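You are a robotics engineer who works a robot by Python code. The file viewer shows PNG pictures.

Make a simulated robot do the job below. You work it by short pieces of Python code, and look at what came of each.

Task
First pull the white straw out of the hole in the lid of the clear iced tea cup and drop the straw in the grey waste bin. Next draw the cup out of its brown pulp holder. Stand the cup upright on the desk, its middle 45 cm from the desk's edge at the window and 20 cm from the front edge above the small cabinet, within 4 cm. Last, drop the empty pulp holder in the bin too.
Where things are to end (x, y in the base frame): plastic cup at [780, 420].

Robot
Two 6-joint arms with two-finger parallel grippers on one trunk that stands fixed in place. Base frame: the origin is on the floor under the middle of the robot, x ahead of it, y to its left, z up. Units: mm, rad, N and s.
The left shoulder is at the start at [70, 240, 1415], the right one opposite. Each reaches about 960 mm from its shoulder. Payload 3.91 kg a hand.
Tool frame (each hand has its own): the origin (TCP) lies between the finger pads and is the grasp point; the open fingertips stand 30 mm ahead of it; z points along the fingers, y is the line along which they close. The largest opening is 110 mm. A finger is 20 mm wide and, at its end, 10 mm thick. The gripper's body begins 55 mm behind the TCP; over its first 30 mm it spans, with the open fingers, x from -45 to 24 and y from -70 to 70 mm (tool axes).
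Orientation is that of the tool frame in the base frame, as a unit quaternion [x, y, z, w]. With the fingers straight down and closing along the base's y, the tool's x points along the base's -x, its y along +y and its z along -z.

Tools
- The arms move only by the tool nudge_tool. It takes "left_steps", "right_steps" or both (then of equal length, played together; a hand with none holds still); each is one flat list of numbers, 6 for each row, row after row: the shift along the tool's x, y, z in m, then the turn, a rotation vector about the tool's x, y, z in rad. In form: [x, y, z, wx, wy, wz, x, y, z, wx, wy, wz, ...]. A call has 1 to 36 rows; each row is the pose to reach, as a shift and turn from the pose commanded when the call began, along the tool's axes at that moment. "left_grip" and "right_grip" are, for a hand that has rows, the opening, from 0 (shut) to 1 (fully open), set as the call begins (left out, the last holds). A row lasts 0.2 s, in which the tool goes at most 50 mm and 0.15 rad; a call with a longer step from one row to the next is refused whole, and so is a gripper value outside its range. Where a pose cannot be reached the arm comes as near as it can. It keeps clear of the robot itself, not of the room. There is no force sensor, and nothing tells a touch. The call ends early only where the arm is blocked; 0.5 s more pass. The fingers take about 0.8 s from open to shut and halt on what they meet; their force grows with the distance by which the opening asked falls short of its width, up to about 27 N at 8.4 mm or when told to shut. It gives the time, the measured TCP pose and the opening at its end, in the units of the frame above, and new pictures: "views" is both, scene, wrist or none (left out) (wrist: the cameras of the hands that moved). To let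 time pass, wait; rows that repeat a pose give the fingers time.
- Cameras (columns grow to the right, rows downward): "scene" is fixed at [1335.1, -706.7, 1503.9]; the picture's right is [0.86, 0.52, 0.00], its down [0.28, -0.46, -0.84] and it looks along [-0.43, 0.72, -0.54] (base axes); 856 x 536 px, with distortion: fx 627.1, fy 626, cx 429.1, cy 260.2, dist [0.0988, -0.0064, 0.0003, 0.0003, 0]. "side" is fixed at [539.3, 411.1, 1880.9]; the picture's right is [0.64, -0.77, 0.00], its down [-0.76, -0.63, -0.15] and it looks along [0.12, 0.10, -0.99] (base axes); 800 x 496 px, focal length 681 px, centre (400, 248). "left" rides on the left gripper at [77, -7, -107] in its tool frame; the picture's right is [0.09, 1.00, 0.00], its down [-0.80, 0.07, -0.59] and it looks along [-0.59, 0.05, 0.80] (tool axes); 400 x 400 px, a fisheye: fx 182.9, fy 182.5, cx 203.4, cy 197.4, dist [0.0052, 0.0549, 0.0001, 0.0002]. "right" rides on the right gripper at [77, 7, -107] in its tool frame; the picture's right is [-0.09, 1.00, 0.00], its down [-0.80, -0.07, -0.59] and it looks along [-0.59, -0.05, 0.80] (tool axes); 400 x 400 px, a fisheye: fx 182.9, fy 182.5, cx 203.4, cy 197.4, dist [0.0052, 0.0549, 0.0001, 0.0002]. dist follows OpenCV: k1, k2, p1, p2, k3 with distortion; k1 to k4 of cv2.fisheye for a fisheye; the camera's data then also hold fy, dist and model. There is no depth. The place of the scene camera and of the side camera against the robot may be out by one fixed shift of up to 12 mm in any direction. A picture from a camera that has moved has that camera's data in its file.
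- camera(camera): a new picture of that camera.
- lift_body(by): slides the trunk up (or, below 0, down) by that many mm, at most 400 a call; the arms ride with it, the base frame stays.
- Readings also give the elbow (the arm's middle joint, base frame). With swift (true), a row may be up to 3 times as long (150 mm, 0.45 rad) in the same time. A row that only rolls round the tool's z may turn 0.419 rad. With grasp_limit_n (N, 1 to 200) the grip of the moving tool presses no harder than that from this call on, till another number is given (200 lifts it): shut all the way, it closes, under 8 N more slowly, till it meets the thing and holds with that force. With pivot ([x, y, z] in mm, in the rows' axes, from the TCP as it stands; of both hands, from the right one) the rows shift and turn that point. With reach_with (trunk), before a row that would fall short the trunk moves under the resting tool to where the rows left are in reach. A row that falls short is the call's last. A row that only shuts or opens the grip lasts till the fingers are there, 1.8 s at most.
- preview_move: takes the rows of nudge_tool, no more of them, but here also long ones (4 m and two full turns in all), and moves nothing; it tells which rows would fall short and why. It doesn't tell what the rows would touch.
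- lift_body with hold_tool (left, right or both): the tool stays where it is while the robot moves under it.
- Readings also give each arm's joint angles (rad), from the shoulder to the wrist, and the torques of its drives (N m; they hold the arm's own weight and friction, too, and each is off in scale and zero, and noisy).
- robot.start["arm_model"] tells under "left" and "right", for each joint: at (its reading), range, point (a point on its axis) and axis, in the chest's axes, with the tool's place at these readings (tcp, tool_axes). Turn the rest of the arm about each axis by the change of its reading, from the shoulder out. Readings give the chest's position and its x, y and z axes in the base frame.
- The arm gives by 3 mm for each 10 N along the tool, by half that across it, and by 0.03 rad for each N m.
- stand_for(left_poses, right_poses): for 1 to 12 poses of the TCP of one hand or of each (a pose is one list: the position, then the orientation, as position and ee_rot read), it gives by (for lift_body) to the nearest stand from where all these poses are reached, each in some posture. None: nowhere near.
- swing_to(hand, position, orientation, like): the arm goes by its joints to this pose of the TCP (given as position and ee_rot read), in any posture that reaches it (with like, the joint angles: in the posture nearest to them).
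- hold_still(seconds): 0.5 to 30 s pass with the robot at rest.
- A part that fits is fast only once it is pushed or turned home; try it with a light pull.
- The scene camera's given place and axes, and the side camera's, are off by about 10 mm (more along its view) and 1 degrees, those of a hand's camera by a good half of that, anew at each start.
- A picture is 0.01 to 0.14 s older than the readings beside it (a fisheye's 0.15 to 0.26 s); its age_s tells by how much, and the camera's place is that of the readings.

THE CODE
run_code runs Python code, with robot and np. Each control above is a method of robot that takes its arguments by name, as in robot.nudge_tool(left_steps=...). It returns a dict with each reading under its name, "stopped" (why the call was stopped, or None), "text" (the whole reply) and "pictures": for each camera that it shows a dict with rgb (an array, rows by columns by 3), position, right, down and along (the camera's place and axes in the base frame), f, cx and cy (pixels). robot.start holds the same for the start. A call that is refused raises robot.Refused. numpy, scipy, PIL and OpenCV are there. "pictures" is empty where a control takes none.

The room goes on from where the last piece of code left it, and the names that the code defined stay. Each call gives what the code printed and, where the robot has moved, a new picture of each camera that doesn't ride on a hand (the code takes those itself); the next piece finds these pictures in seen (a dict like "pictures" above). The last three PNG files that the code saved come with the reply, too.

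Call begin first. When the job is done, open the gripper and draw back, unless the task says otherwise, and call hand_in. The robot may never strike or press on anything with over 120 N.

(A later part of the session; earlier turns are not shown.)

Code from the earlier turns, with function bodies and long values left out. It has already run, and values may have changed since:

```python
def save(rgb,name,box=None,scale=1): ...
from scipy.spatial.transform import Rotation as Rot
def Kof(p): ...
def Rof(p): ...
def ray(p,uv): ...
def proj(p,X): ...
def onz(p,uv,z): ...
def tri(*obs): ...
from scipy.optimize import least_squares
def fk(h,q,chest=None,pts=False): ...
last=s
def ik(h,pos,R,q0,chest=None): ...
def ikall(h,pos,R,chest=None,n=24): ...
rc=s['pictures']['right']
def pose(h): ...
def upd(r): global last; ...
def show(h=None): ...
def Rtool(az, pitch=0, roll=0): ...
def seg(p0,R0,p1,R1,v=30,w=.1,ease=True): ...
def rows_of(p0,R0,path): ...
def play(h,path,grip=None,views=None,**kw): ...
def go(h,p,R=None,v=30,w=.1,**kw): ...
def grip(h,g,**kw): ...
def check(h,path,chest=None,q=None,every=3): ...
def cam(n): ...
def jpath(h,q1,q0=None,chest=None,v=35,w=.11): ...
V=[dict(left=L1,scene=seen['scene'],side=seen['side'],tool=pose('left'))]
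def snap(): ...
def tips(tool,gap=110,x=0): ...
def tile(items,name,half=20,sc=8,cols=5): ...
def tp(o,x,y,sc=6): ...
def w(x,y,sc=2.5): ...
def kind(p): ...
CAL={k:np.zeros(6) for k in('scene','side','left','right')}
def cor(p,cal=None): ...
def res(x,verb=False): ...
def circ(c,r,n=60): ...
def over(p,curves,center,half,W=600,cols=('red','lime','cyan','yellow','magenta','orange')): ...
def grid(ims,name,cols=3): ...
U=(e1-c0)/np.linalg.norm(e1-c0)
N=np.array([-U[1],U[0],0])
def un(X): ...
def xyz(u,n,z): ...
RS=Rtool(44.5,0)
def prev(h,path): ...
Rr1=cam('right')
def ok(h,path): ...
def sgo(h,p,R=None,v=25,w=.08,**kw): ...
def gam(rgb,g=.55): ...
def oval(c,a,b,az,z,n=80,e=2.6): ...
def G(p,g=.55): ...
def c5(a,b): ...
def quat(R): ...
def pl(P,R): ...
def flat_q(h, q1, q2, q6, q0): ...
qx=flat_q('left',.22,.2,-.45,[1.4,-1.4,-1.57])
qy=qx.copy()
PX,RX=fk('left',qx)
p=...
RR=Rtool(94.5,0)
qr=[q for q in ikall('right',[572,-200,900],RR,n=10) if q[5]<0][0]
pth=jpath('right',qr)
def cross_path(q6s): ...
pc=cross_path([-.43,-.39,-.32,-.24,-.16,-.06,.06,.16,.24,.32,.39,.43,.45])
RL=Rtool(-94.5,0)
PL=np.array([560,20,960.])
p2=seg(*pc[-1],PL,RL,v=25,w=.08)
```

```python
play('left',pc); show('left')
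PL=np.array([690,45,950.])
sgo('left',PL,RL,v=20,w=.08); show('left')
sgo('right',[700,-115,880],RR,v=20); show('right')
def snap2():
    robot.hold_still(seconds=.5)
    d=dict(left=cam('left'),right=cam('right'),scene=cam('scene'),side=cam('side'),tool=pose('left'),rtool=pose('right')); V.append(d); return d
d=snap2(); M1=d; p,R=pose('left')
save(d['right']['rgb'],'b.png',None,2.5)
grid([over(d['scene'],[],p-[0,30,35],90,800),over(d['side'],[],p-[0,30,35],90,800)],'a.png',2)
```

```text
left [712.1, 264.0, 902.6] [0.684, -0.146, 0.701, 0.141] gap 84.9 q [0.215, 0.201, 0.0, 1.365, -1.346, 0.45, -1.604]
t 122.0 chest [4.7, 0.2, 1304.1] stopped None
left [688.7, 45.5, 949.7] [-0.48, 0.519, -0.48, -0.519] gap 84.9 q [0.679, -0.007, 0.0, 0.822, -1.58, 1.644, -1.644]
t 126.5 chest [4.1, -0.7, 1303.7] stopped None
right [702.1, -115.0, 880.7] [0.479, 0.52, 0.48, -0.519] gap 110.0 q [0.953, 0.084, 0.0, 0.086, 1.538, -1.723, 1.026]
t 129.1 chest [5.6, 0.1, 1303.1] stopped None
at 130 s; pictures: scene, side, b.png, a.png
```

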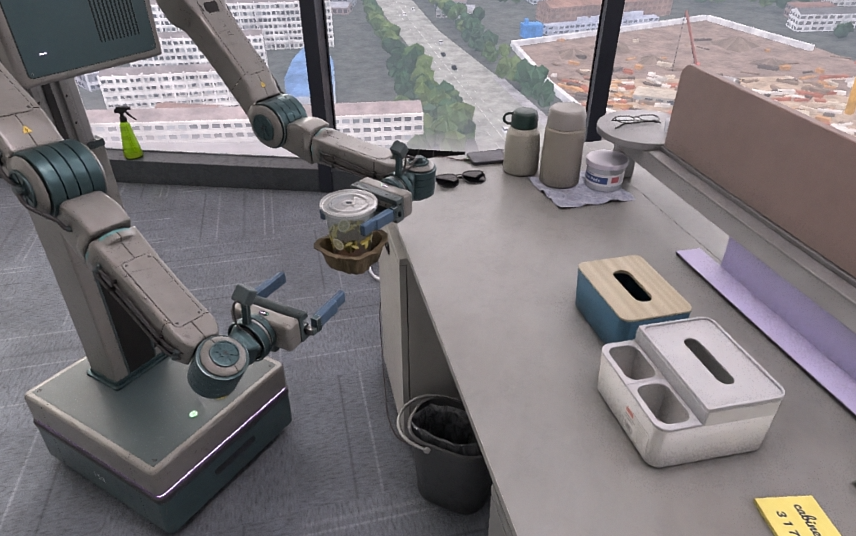

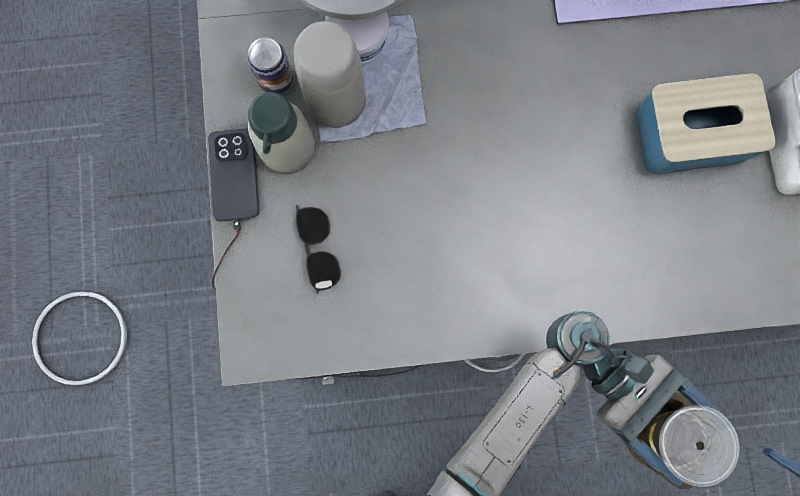

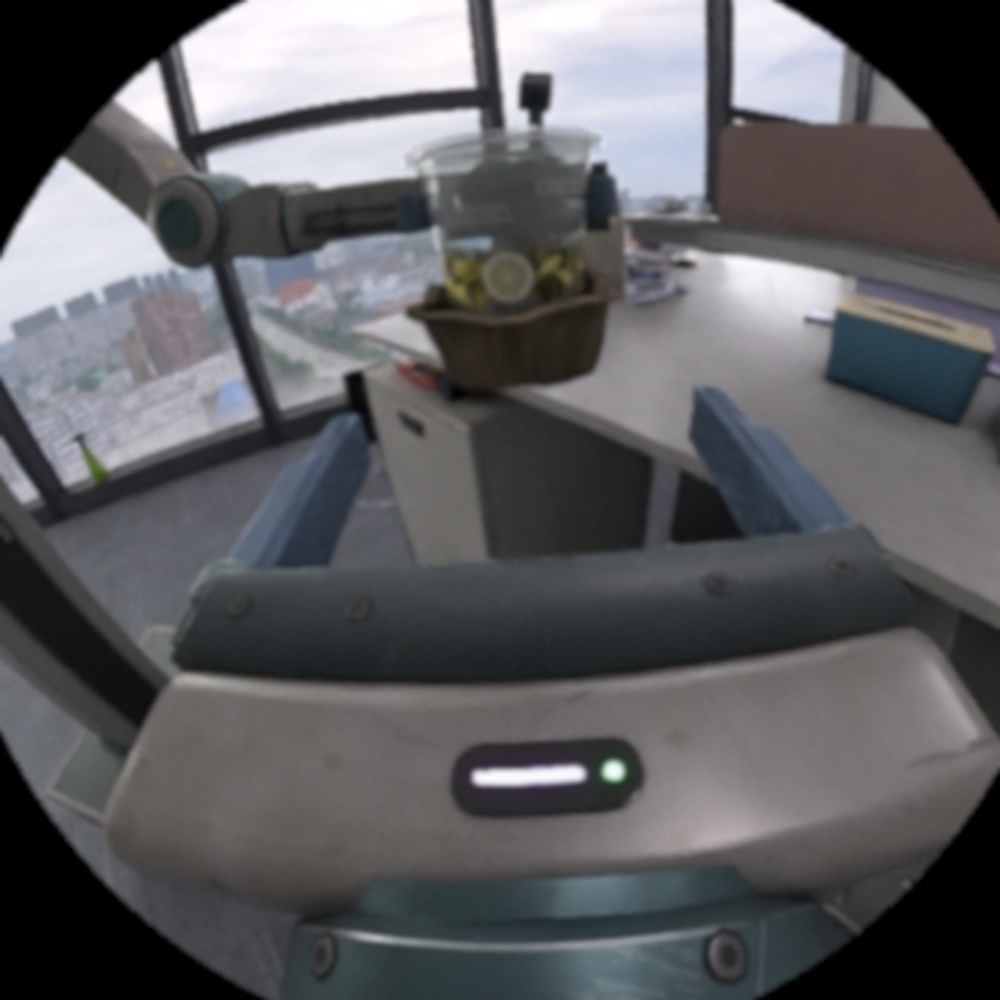

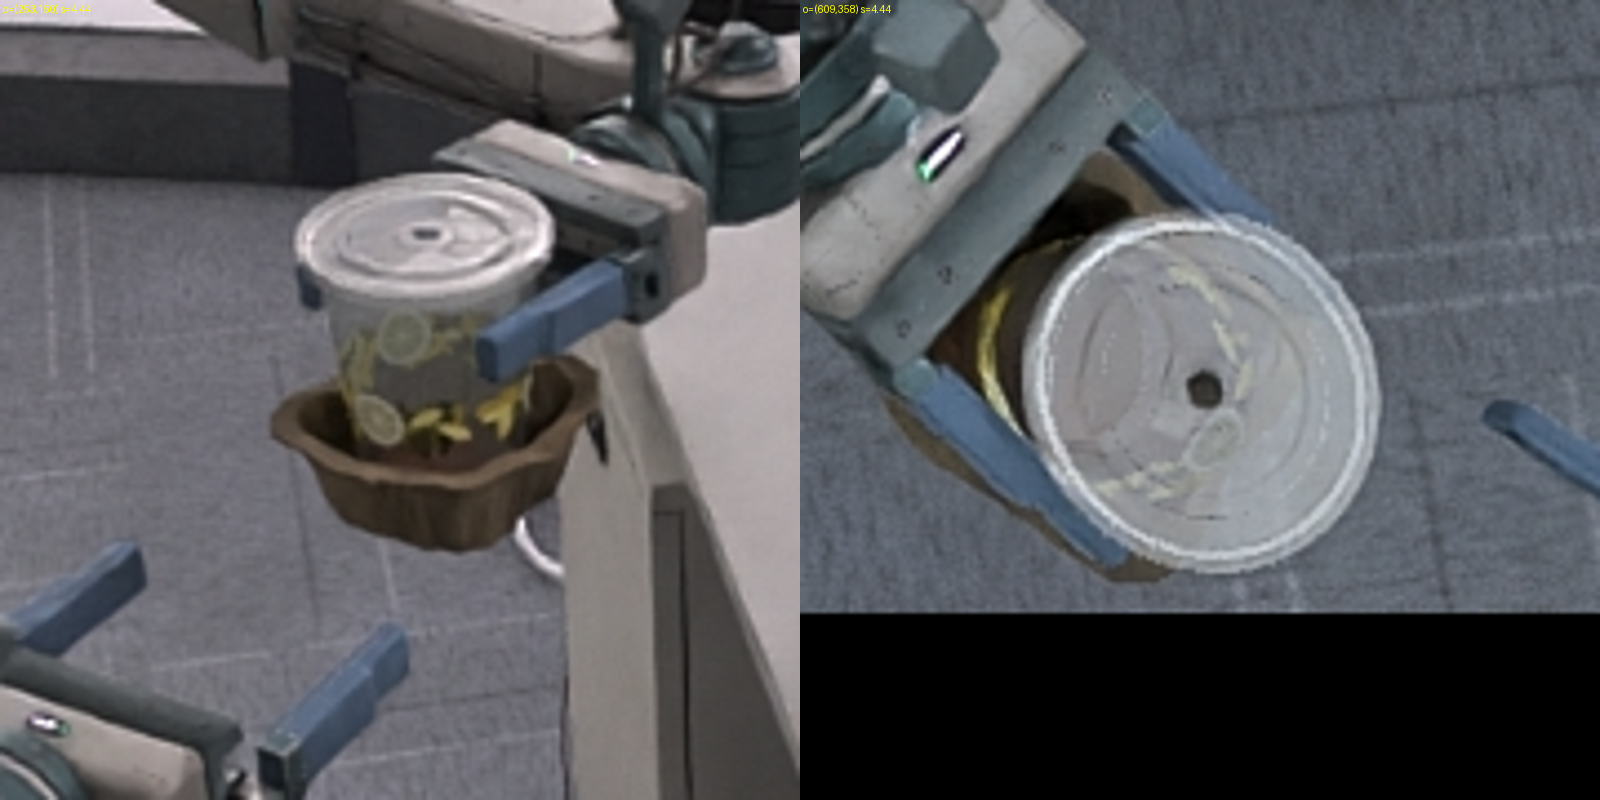

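```python
r=upd(robot.lift_body(by=-110,hold_tool='both')); show()
d=snap2(); M1=d
pL,RLm=d['tool']
def cupcurves(tool,az_off=9,dz=0,zoff=8,yoff=0):
    p,R=tool; c=p+R@[0,yoff,zoff]; az=np.degrees(np.arctan2(R[1,2],R[0,2]))+az_off
    return [circ(c+[0,0,28+dz],50),oval(c[:2],54,54,az,c[2]-48+dz,e=5),oval(c[:2],37,37,az,c[2]-98+dz,e=5)]
cv=cupcurves(d['tool']); C=pL+RLm@[0,0,8]-[0,0,40]
grid([over(G(d['right'],.7),cv+[tips(d['tool'],85),tips(d['rtool'],110,9)],C,100,800),over(G(d['scene'],.7),cv+[tips(d['tool'],85),tips(d['rtool'])],C,70,800)],'a.png',2)
```

```text
left [689.8, 45.7, 950.5] [0.479, -0.519, 0.48, 0.52] gap 84.9 q [0.677, -0.005, 0.0, 0.826, -1.578, 1.644, -1.642]
right [702.2, -115.2, 880.5] [0.479, 0.52, 0.48, -0.519] gap 110.0 q [0.953, 0.084, 0.0, 0.087, 1.536, -1.723, 1.028]
t 130.1 chest [5.7, 0.2, 1303.1] stopped None
at 131 s; pictures: scene, side, a.png
```

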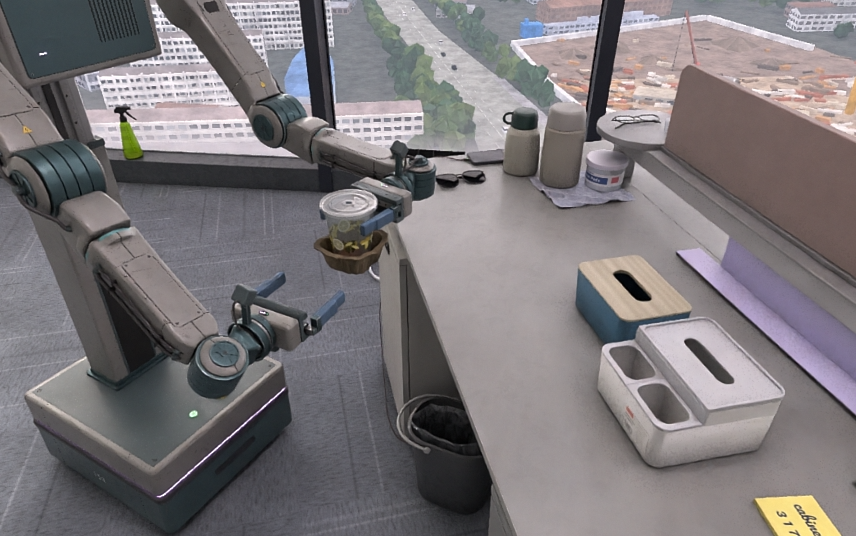

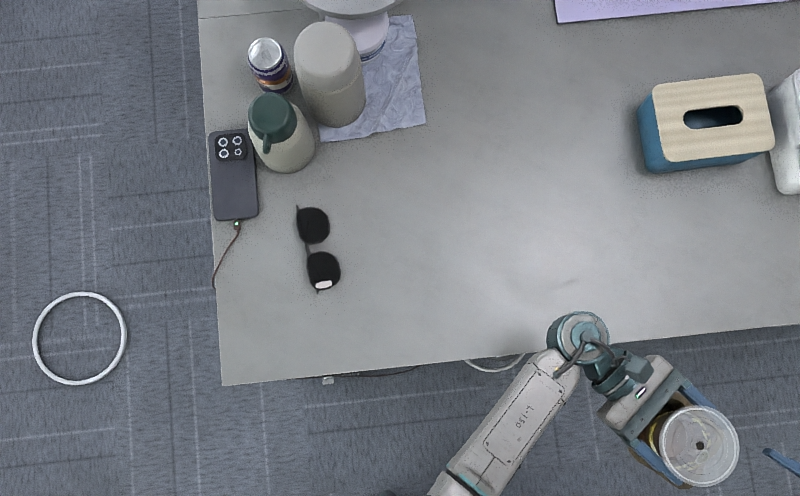

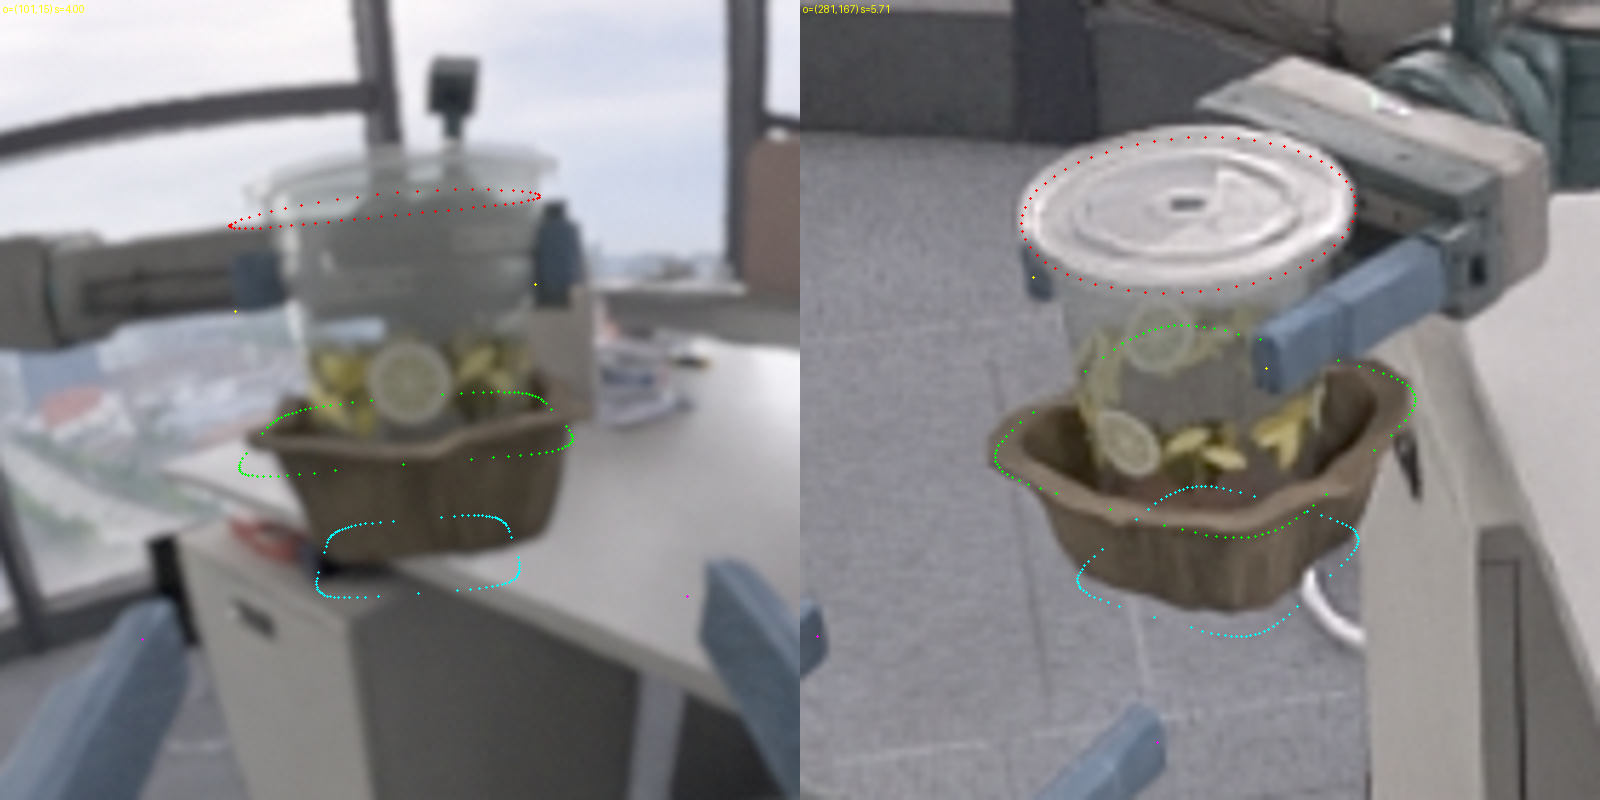

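```python
print(r['text'][-500:])
sgo('left',[675,45,1020],RL,v=15); sgo('right',[688,-85,945],RR,v=15)
r=upd(robot.lift_body(by=-60)); show()
d=snap2(); M2=d
save(gam(M1['right']['rgb'],.8),'a.png',(60,0,400,240),5)
save(gam(M2['right']['rgb'],.8),'b.png',(60,0,400,240),5)
```

```text
right_position: [702.2, -115.2, 880.5]
right_ee_rot: [0.479, 0.52, 0.48, -0.519]
right_finger_gap: 110.0
right_joint angles: [0.953, 0.084, 0.0, 0.087, 1.536, -1.723, 1.028]
right_joint torques: [19.6, -0.69, 0.53, 6.28, 0.44, -0.79, -0.4]
right_elbow: [415.1, -274.3, 1084.2]
right hand out of reach, approached as far as the arm can: row 1
trunk travel left (down, up): [-800.0, 140.0]
chest position: [5.7, 0.2, 1303.1]
chest axes: [[1.0, 0.0, -0.0041], [0.0, 1.0, 0.0002], [0.0041, -0.0002, 1.0]]
left [674.4, 45.6, 960.3] [0.479, -0.519, 0.48, 0.52] gap 84.9 q [0.628, -0.009, 0.0, 1.103, -1.564, 1.644, -1.414]
right [684.0, -84.2, 887.6] [0.48, 0.521, 0.479, -0.518] gap 110.0 q [0.668, 0.051, 0.0, 0.833, 1.599, -1.686, 1.496]
t 135.8 chest [5.0, -0.3, 1245.2] stopped None
at 136 s; pictures: scene, side, a.png, b.png
```

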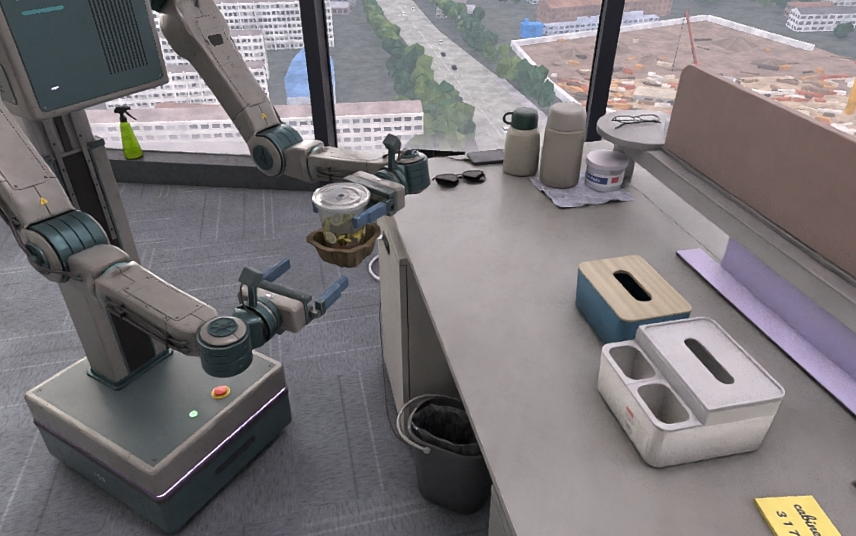

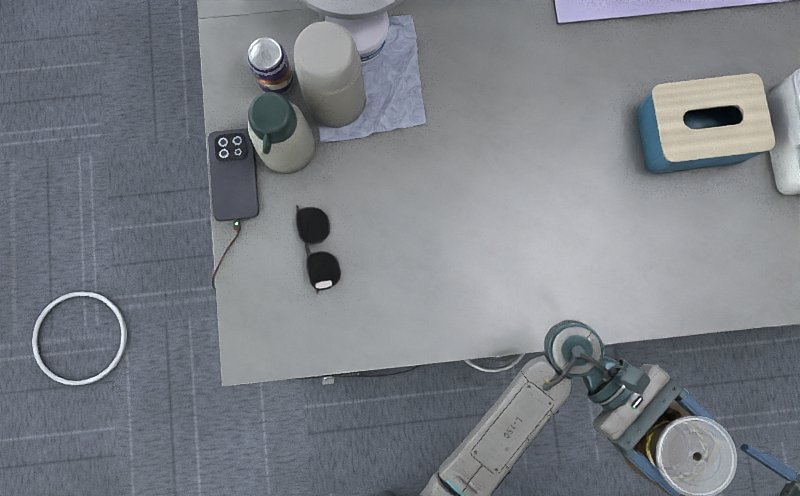

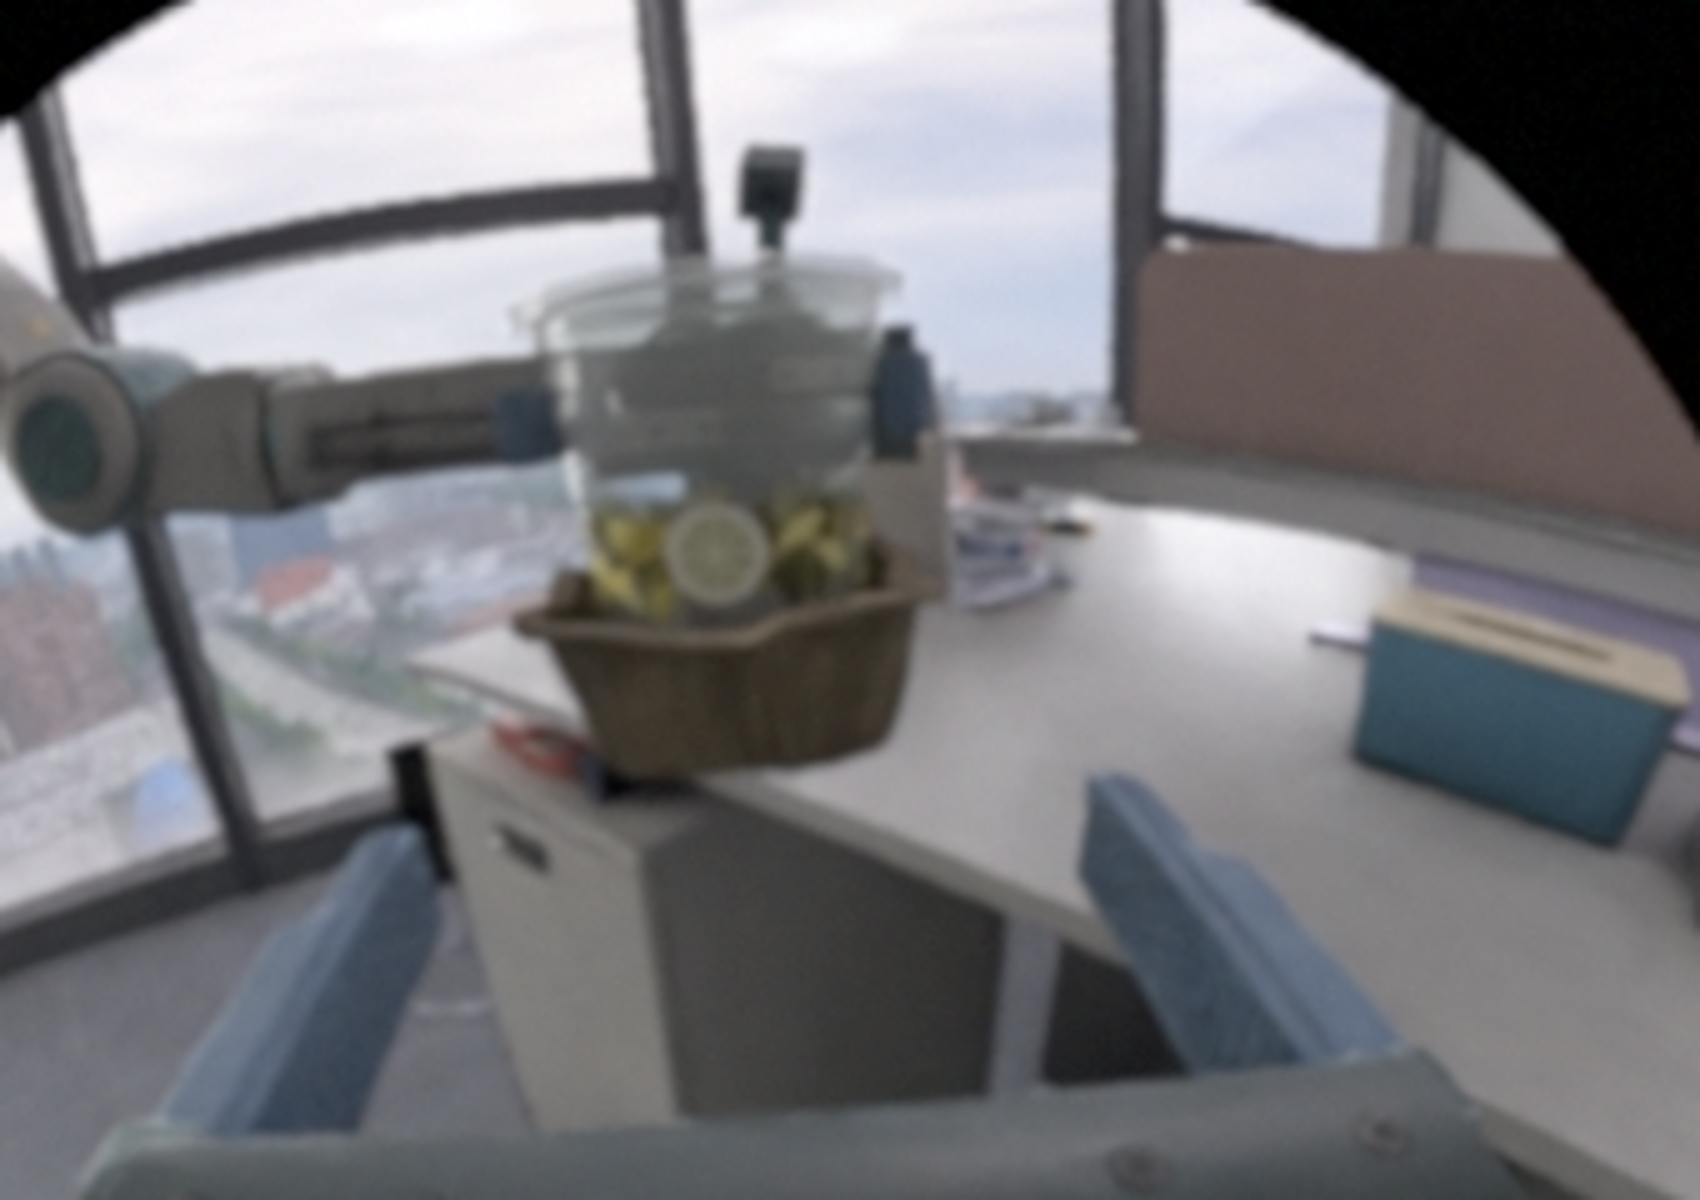

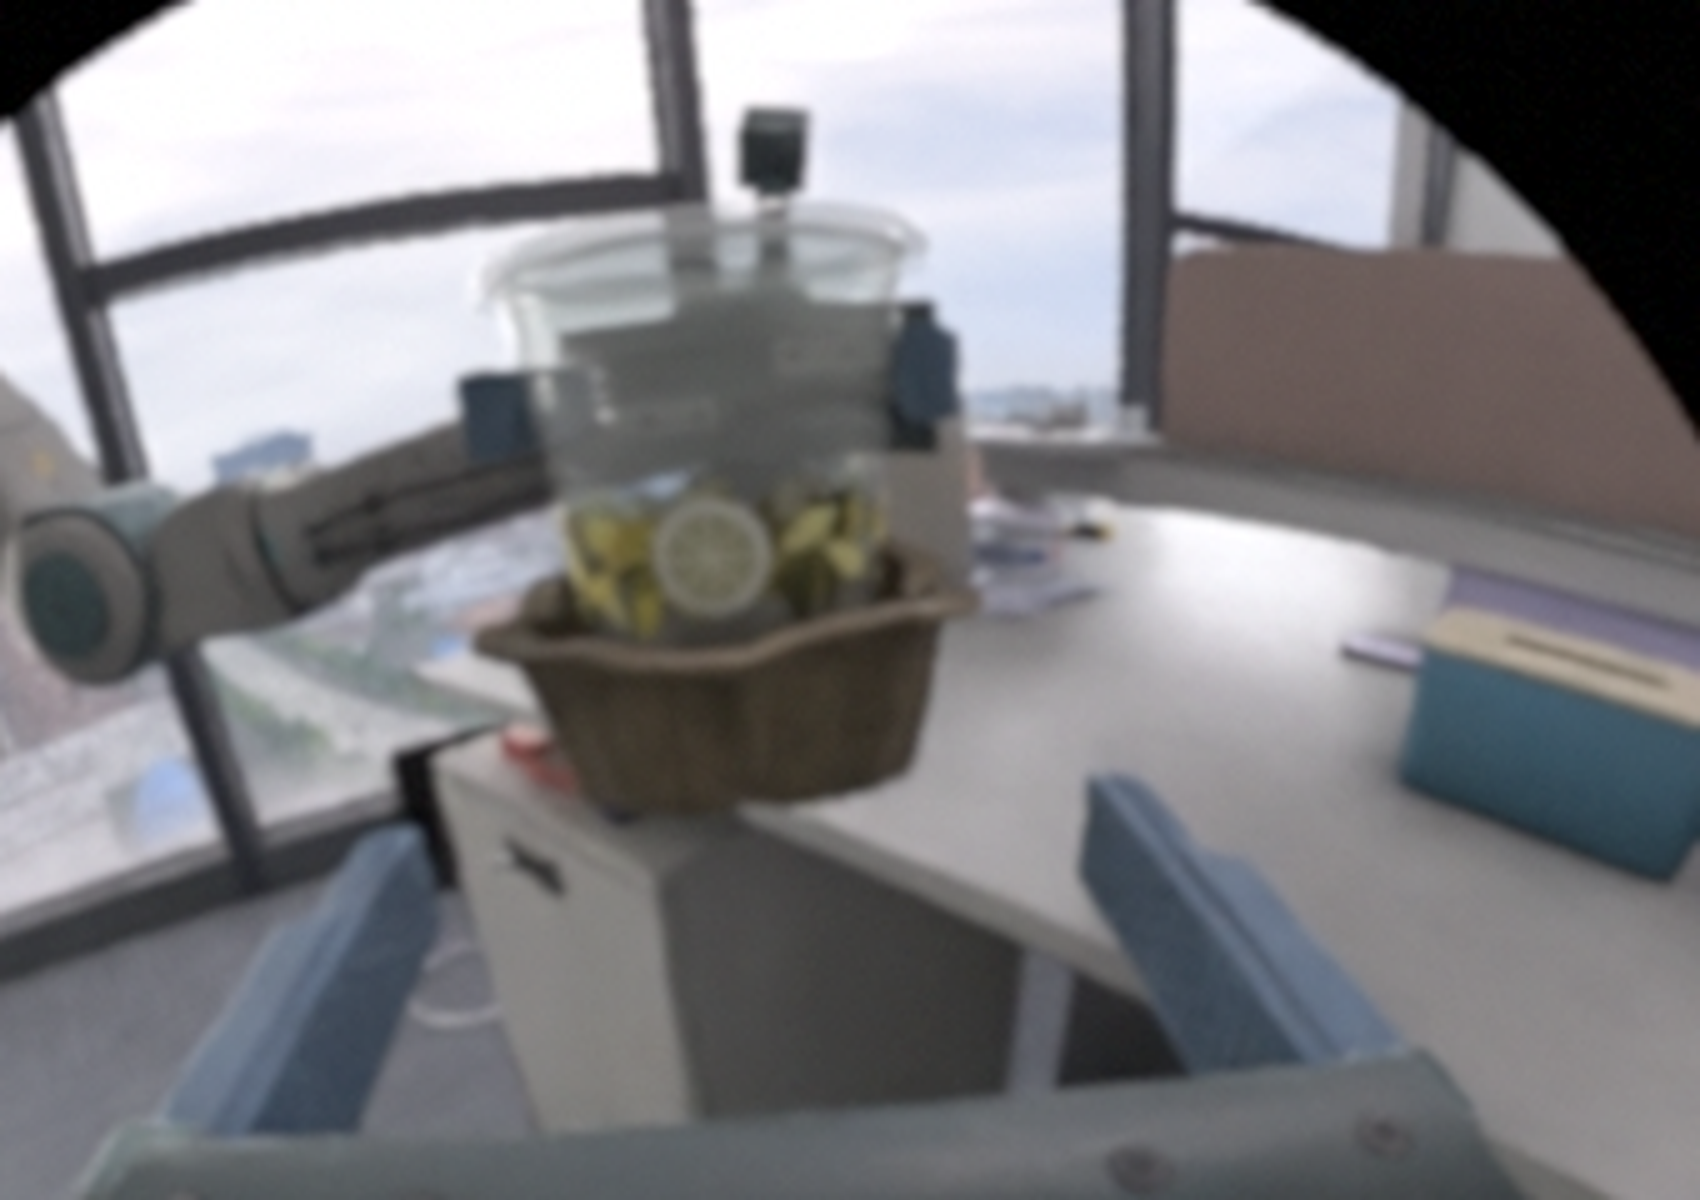

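```python
def c6(a,b): return (60+a/5-.5,b/5-.5)
ob=[]
for M,pts in ((M1,[(408,662),(1312,637),(1520,634),(897,398),(512,428)]),(M2,[(415,668),(1343,651),(1590,662),(922,383),(478,418)])):
    X=[[318,606,743],[1159.5,554.3,752.7],[1137,255,838]]+list(tips(M['tool'],85))
    ob+=[(M['right'],np.array(x,float),c6(*uv)) for x,uv in zip(X,pts)]
ob+=[(M2['right'],x,c6(*uv)) for x,uv in zip(tips(M2['rtool'],110,9),[(395,828),(1110,777)])]
ob+=[(rc,np.array([752,182,245.]),w(714,243)),(Rr1,np.array([752,182,245.]),w(868,299))]
def rr(x):
    cal=dict(CAL,right=x); return np.r_[np.ravel([proj(cor(p,cal),X)[0]-uv for p,X,uv in ob]),x[:3]/8,x[3:]/.02]
x=least_squares(rr,np.zeros(6),loss='soft_l1',x_scale='jac').x; print(x,rr(x)[:-6].reshape(-1,2).round(1).tolist()); CAL['right']=x
def hcurves(c,az,zr,zb,ar=54,ab=37):
    return [oval(c[:2],ar,ar,az,zr,e=5),oval(c[:2],ab,ab,az,zb,e=5)]
d=M2; p,R=d['tool']; c=p+R@[0,0,8]; print(c)
cv=[circ(c+[0,0,28],50)]+hcurves(c,94.5,c[2]-47,c[2]-92); C=c-[0,0,40]
grid([over(G(d['right'],.7),cv+[tips(d['tool'],85),tips(d['rtool'],110,9)],C,80,800),over(G(d['scene'],.7),cv+[tips(d['tool'],85),tips(d['rtool'])],C,60,800)],'a.png',2)
```

```text
[-4.956  4.777  6.337  0.006  0.004 -0.002] [[0.4, 0.1], [-1.2, -0.4], [0.5, 1.3], [0.8, -0.7], [0.9, 0.4], [-0.0, 1.0], [-1.0, -0.2], [-2.9, 1.1], [0.2, -1.5], [0.4, 0.2], [-0.4, 0.9], [-2.1, -0.2], [0.5, -0.8], [1.2, -1.1]]
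[673.76   37.626 960.316]
at 136 s; pictures: a.png
```

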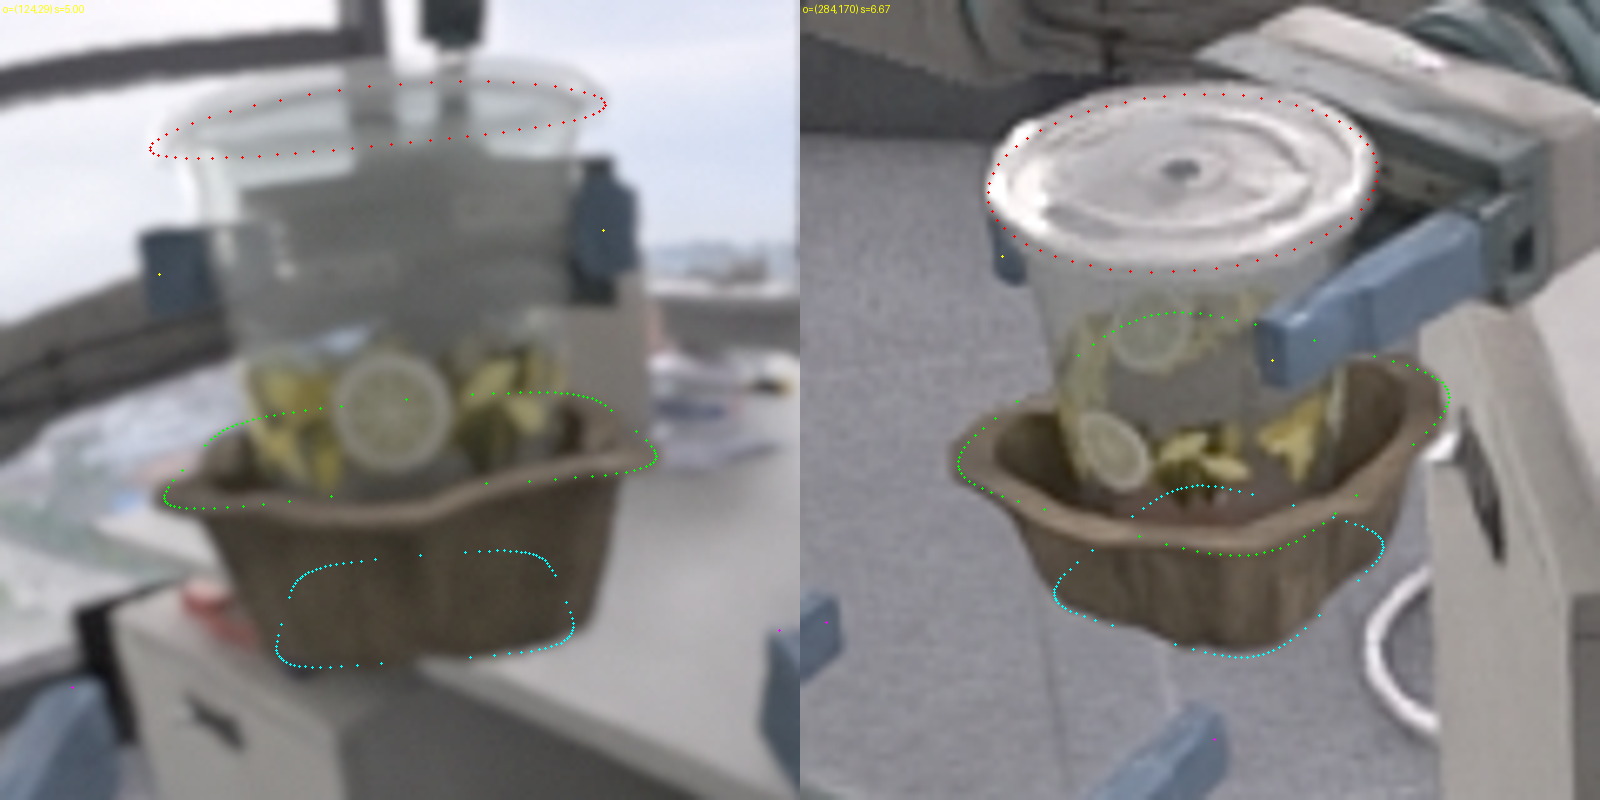

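```python
GR=np.array([c[0]+1,c[1],887])-6*RR[:,2]
sgo('right',GR-RR[:,2]*70,RR,v=12); show('right')
sgo('right',GR,RR,v=8); show()
d=snap2(); M3=d
p,R=d['tool']; c=p+R@[0,0,8]
cv=[circ(c+[0,0,28],50)]+hcurves(c,94.5,c[2]-47,c[2]-92); C=c-[0,0,40]
grid([over(G(d['right'],.7),cv,C,130,800),over(G(d['scene'],.7),[],C,70,800)],'a.png',2)
```

```text
right [681.0, -39.0, 885.1] [0.48, 0.521, 0.479, -0.519] gap 110.0 q [0.654, -0.019, 0.0, 0.853, 1.546, -1.639, 1.504]
t 137.9 chest [5.1, -0.0, 1245.2] stopped None
left [674.9, 46.4, 959.0] [0.479, -0.518, 0.481, 0.521] gap 84.9 q [0.628, -0.009, 0.0, 1.101, -1.564, 1.644, -1.415]
right [676.7, 31.6, 889.8] [-0.479, -0.519, -0.478, 0.522] gap 110.0 q [0.651, -0.126, 0.0, 0.855, 1.473, -1.569, 1.51]
t 140.5 chest [5.1, 0.1, 1245.2] stopped None
at 141 s; pictures: scene, side, a.png
```

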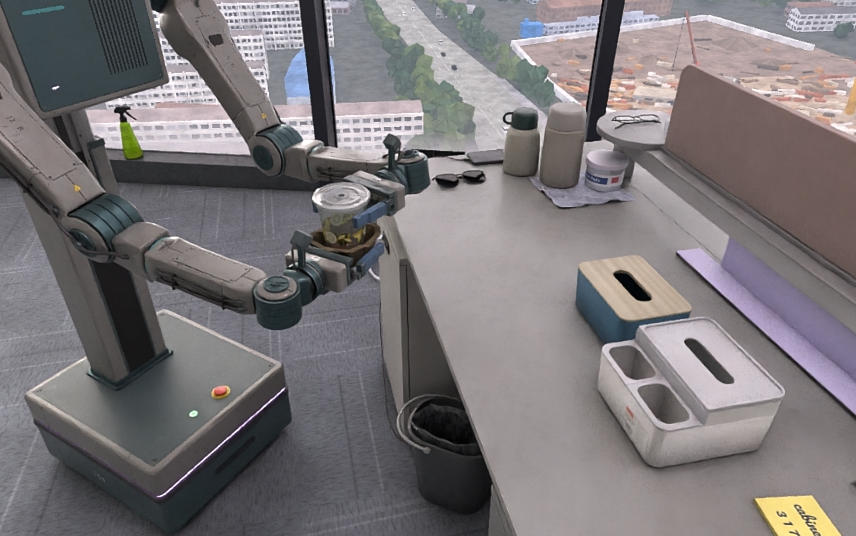

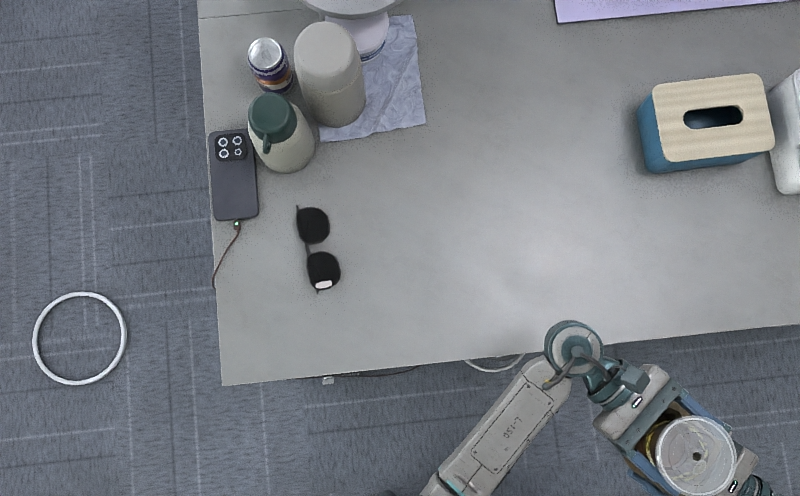

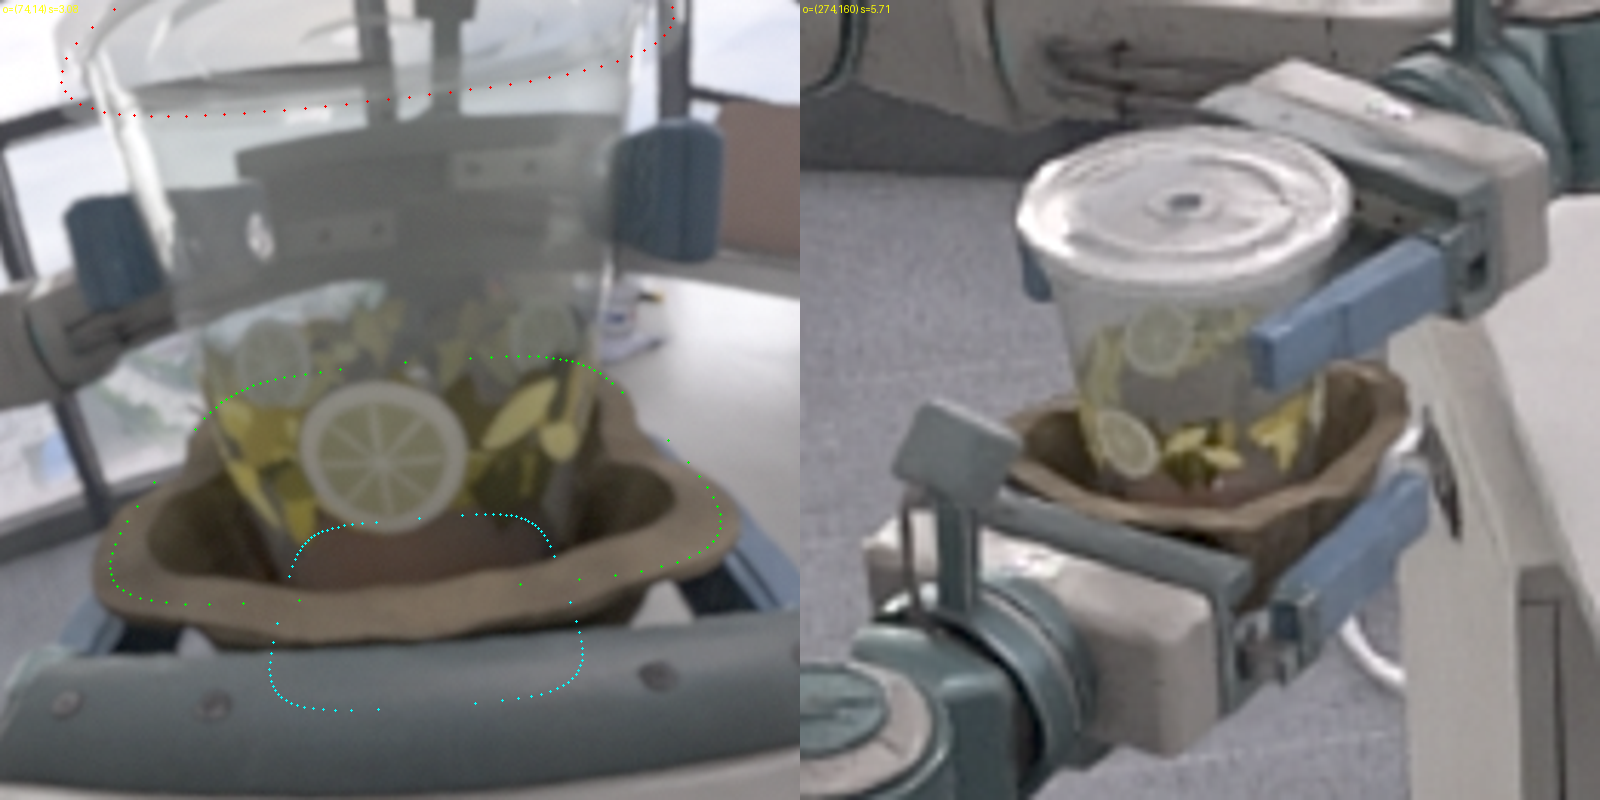

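```python
sgo('right',[676,29.5,886.5],RR,v=3)
grip('right',0.,grasp_limit_n=12); robot.hold_still(seconds=.5); show()
a=snap2()
p,R=pose('left'); sgo('left',p+[0,0,15],R,v=2.5); show()
b=snap2()
grid([over(G(x[k],.7),[],C,hh,700) for x in (a,b) for k,hh in (('right',140),('scene',70))],'a.png',2)
```

```text
left [674.9, 46.3, 959.1] [0.48, -0.518, 0.481, 0.52] gap 84.9 q [0.628, -0.009, 0.0, 1.101, -1.562, 1.644, -1.415]
right [675.5, 31.2, 884.8] [0.481, 0.519, 0.482, -0.517] gap 92.5 q [0.641, -0.122, 0.0, 0.866, 1.471, -1.564, 1.504]
t 143.3 chest [5.1, 0.1, 1245.2] stopped None
left [673.4, 44.2, 975.3] [0.479, -0.518, 0.481, 0.521] gap 84.9 q [0.632, -0.01, 0.0, 1.138, -1.562, 1.642, -1.375]
right [676.4, 30.9, 885.0] [0.482, 0.518, 0.482, -0.517] gap 92.4 q [0.642, -0.124, 0.0, 0.862, 1.471, -1.562, 1.503]
t 146.6 chest [5.1, 0.2, 1245.2] stopped None
at 147 s; pictures: scene, side, a.png
```

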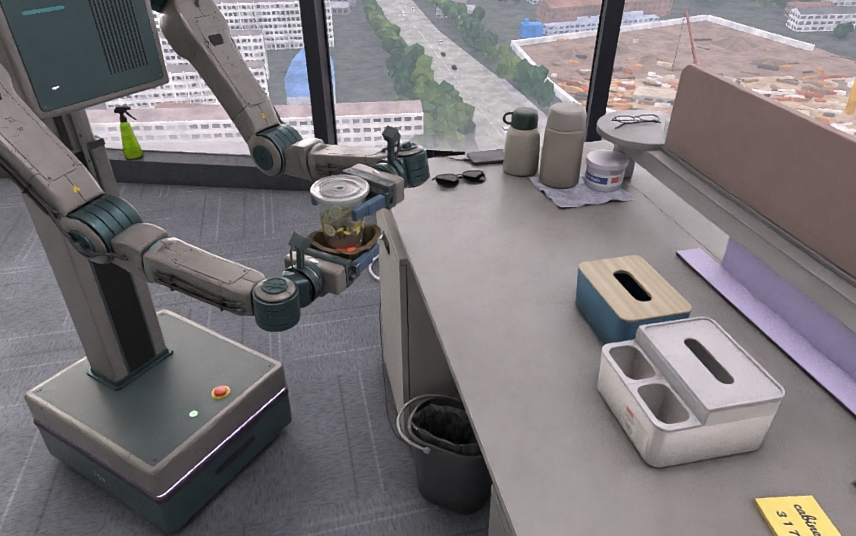

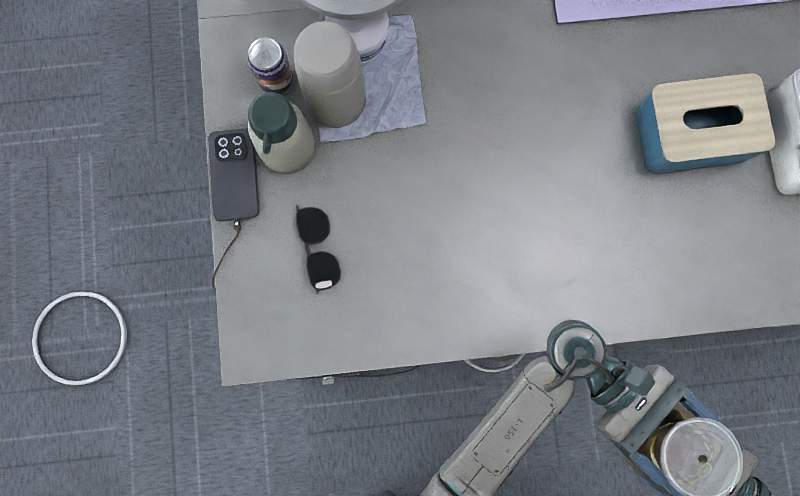

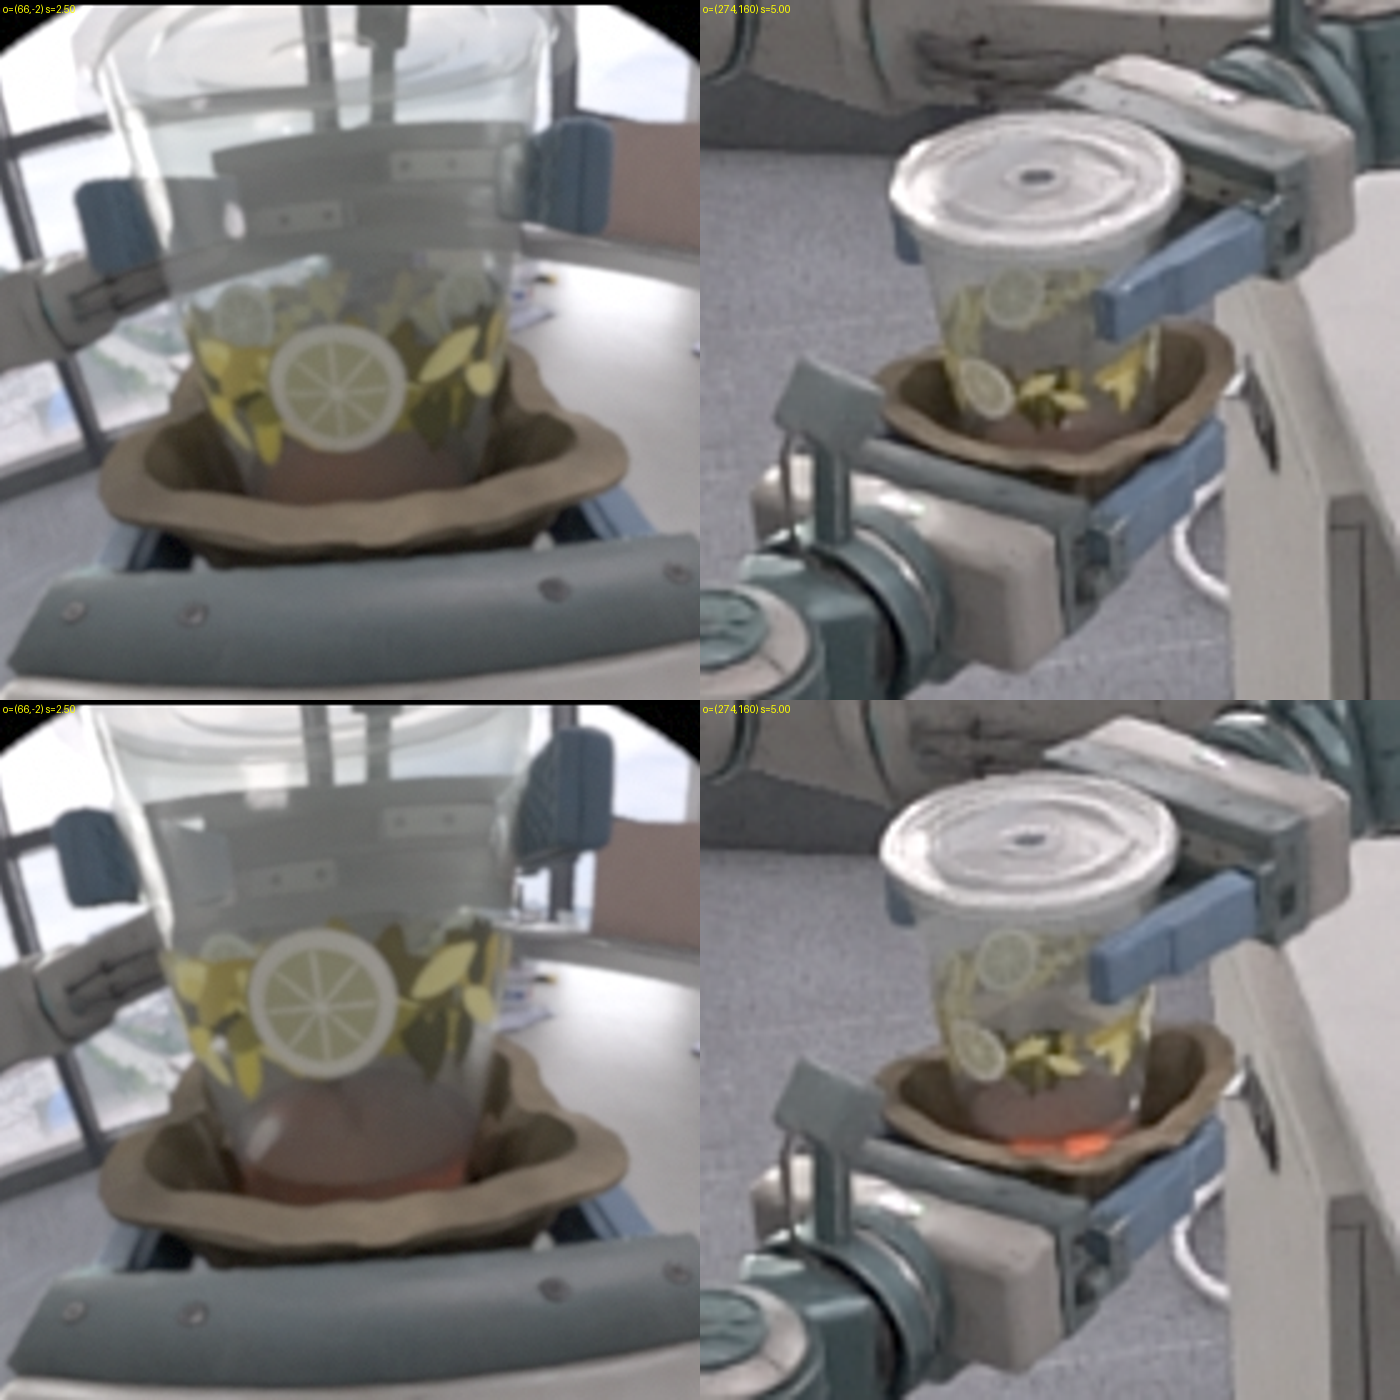

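```python
sgo('left',[675,46,1040],RL,v=5); show()
b=snap2(); M4=b
p,R=b['tool']; c=p+R@[0,0,8]
cv=[circ(c+[0,0,28],50),circ(c-[0,0,89],31)]
grid([over(G(b[k],.7),cv,C+[0,0,40],hh,800) for k,hh in (('right',150),('scene',85))],'a.png',2)
```

```text
left [675.4, 46.1, 1040.1] [-0.479, 0.522, -0.481, -0.517] gap 84.9 q [0.675, -0.009, 0.0, 1.25, -1.555, 1.642, -1.225]
right [676.4, 30.9, 885.1] [0.482, 0.519, 0.482, -0.517] gap 92.4 q [0.641, -0.124, 0.0, 0.862, 1.471, -1.562, 1.503]
t 150.5 chest [5.2, 0.1, 1245.2] stopped None
at 151 s; pictures: scene, side, a.png
```

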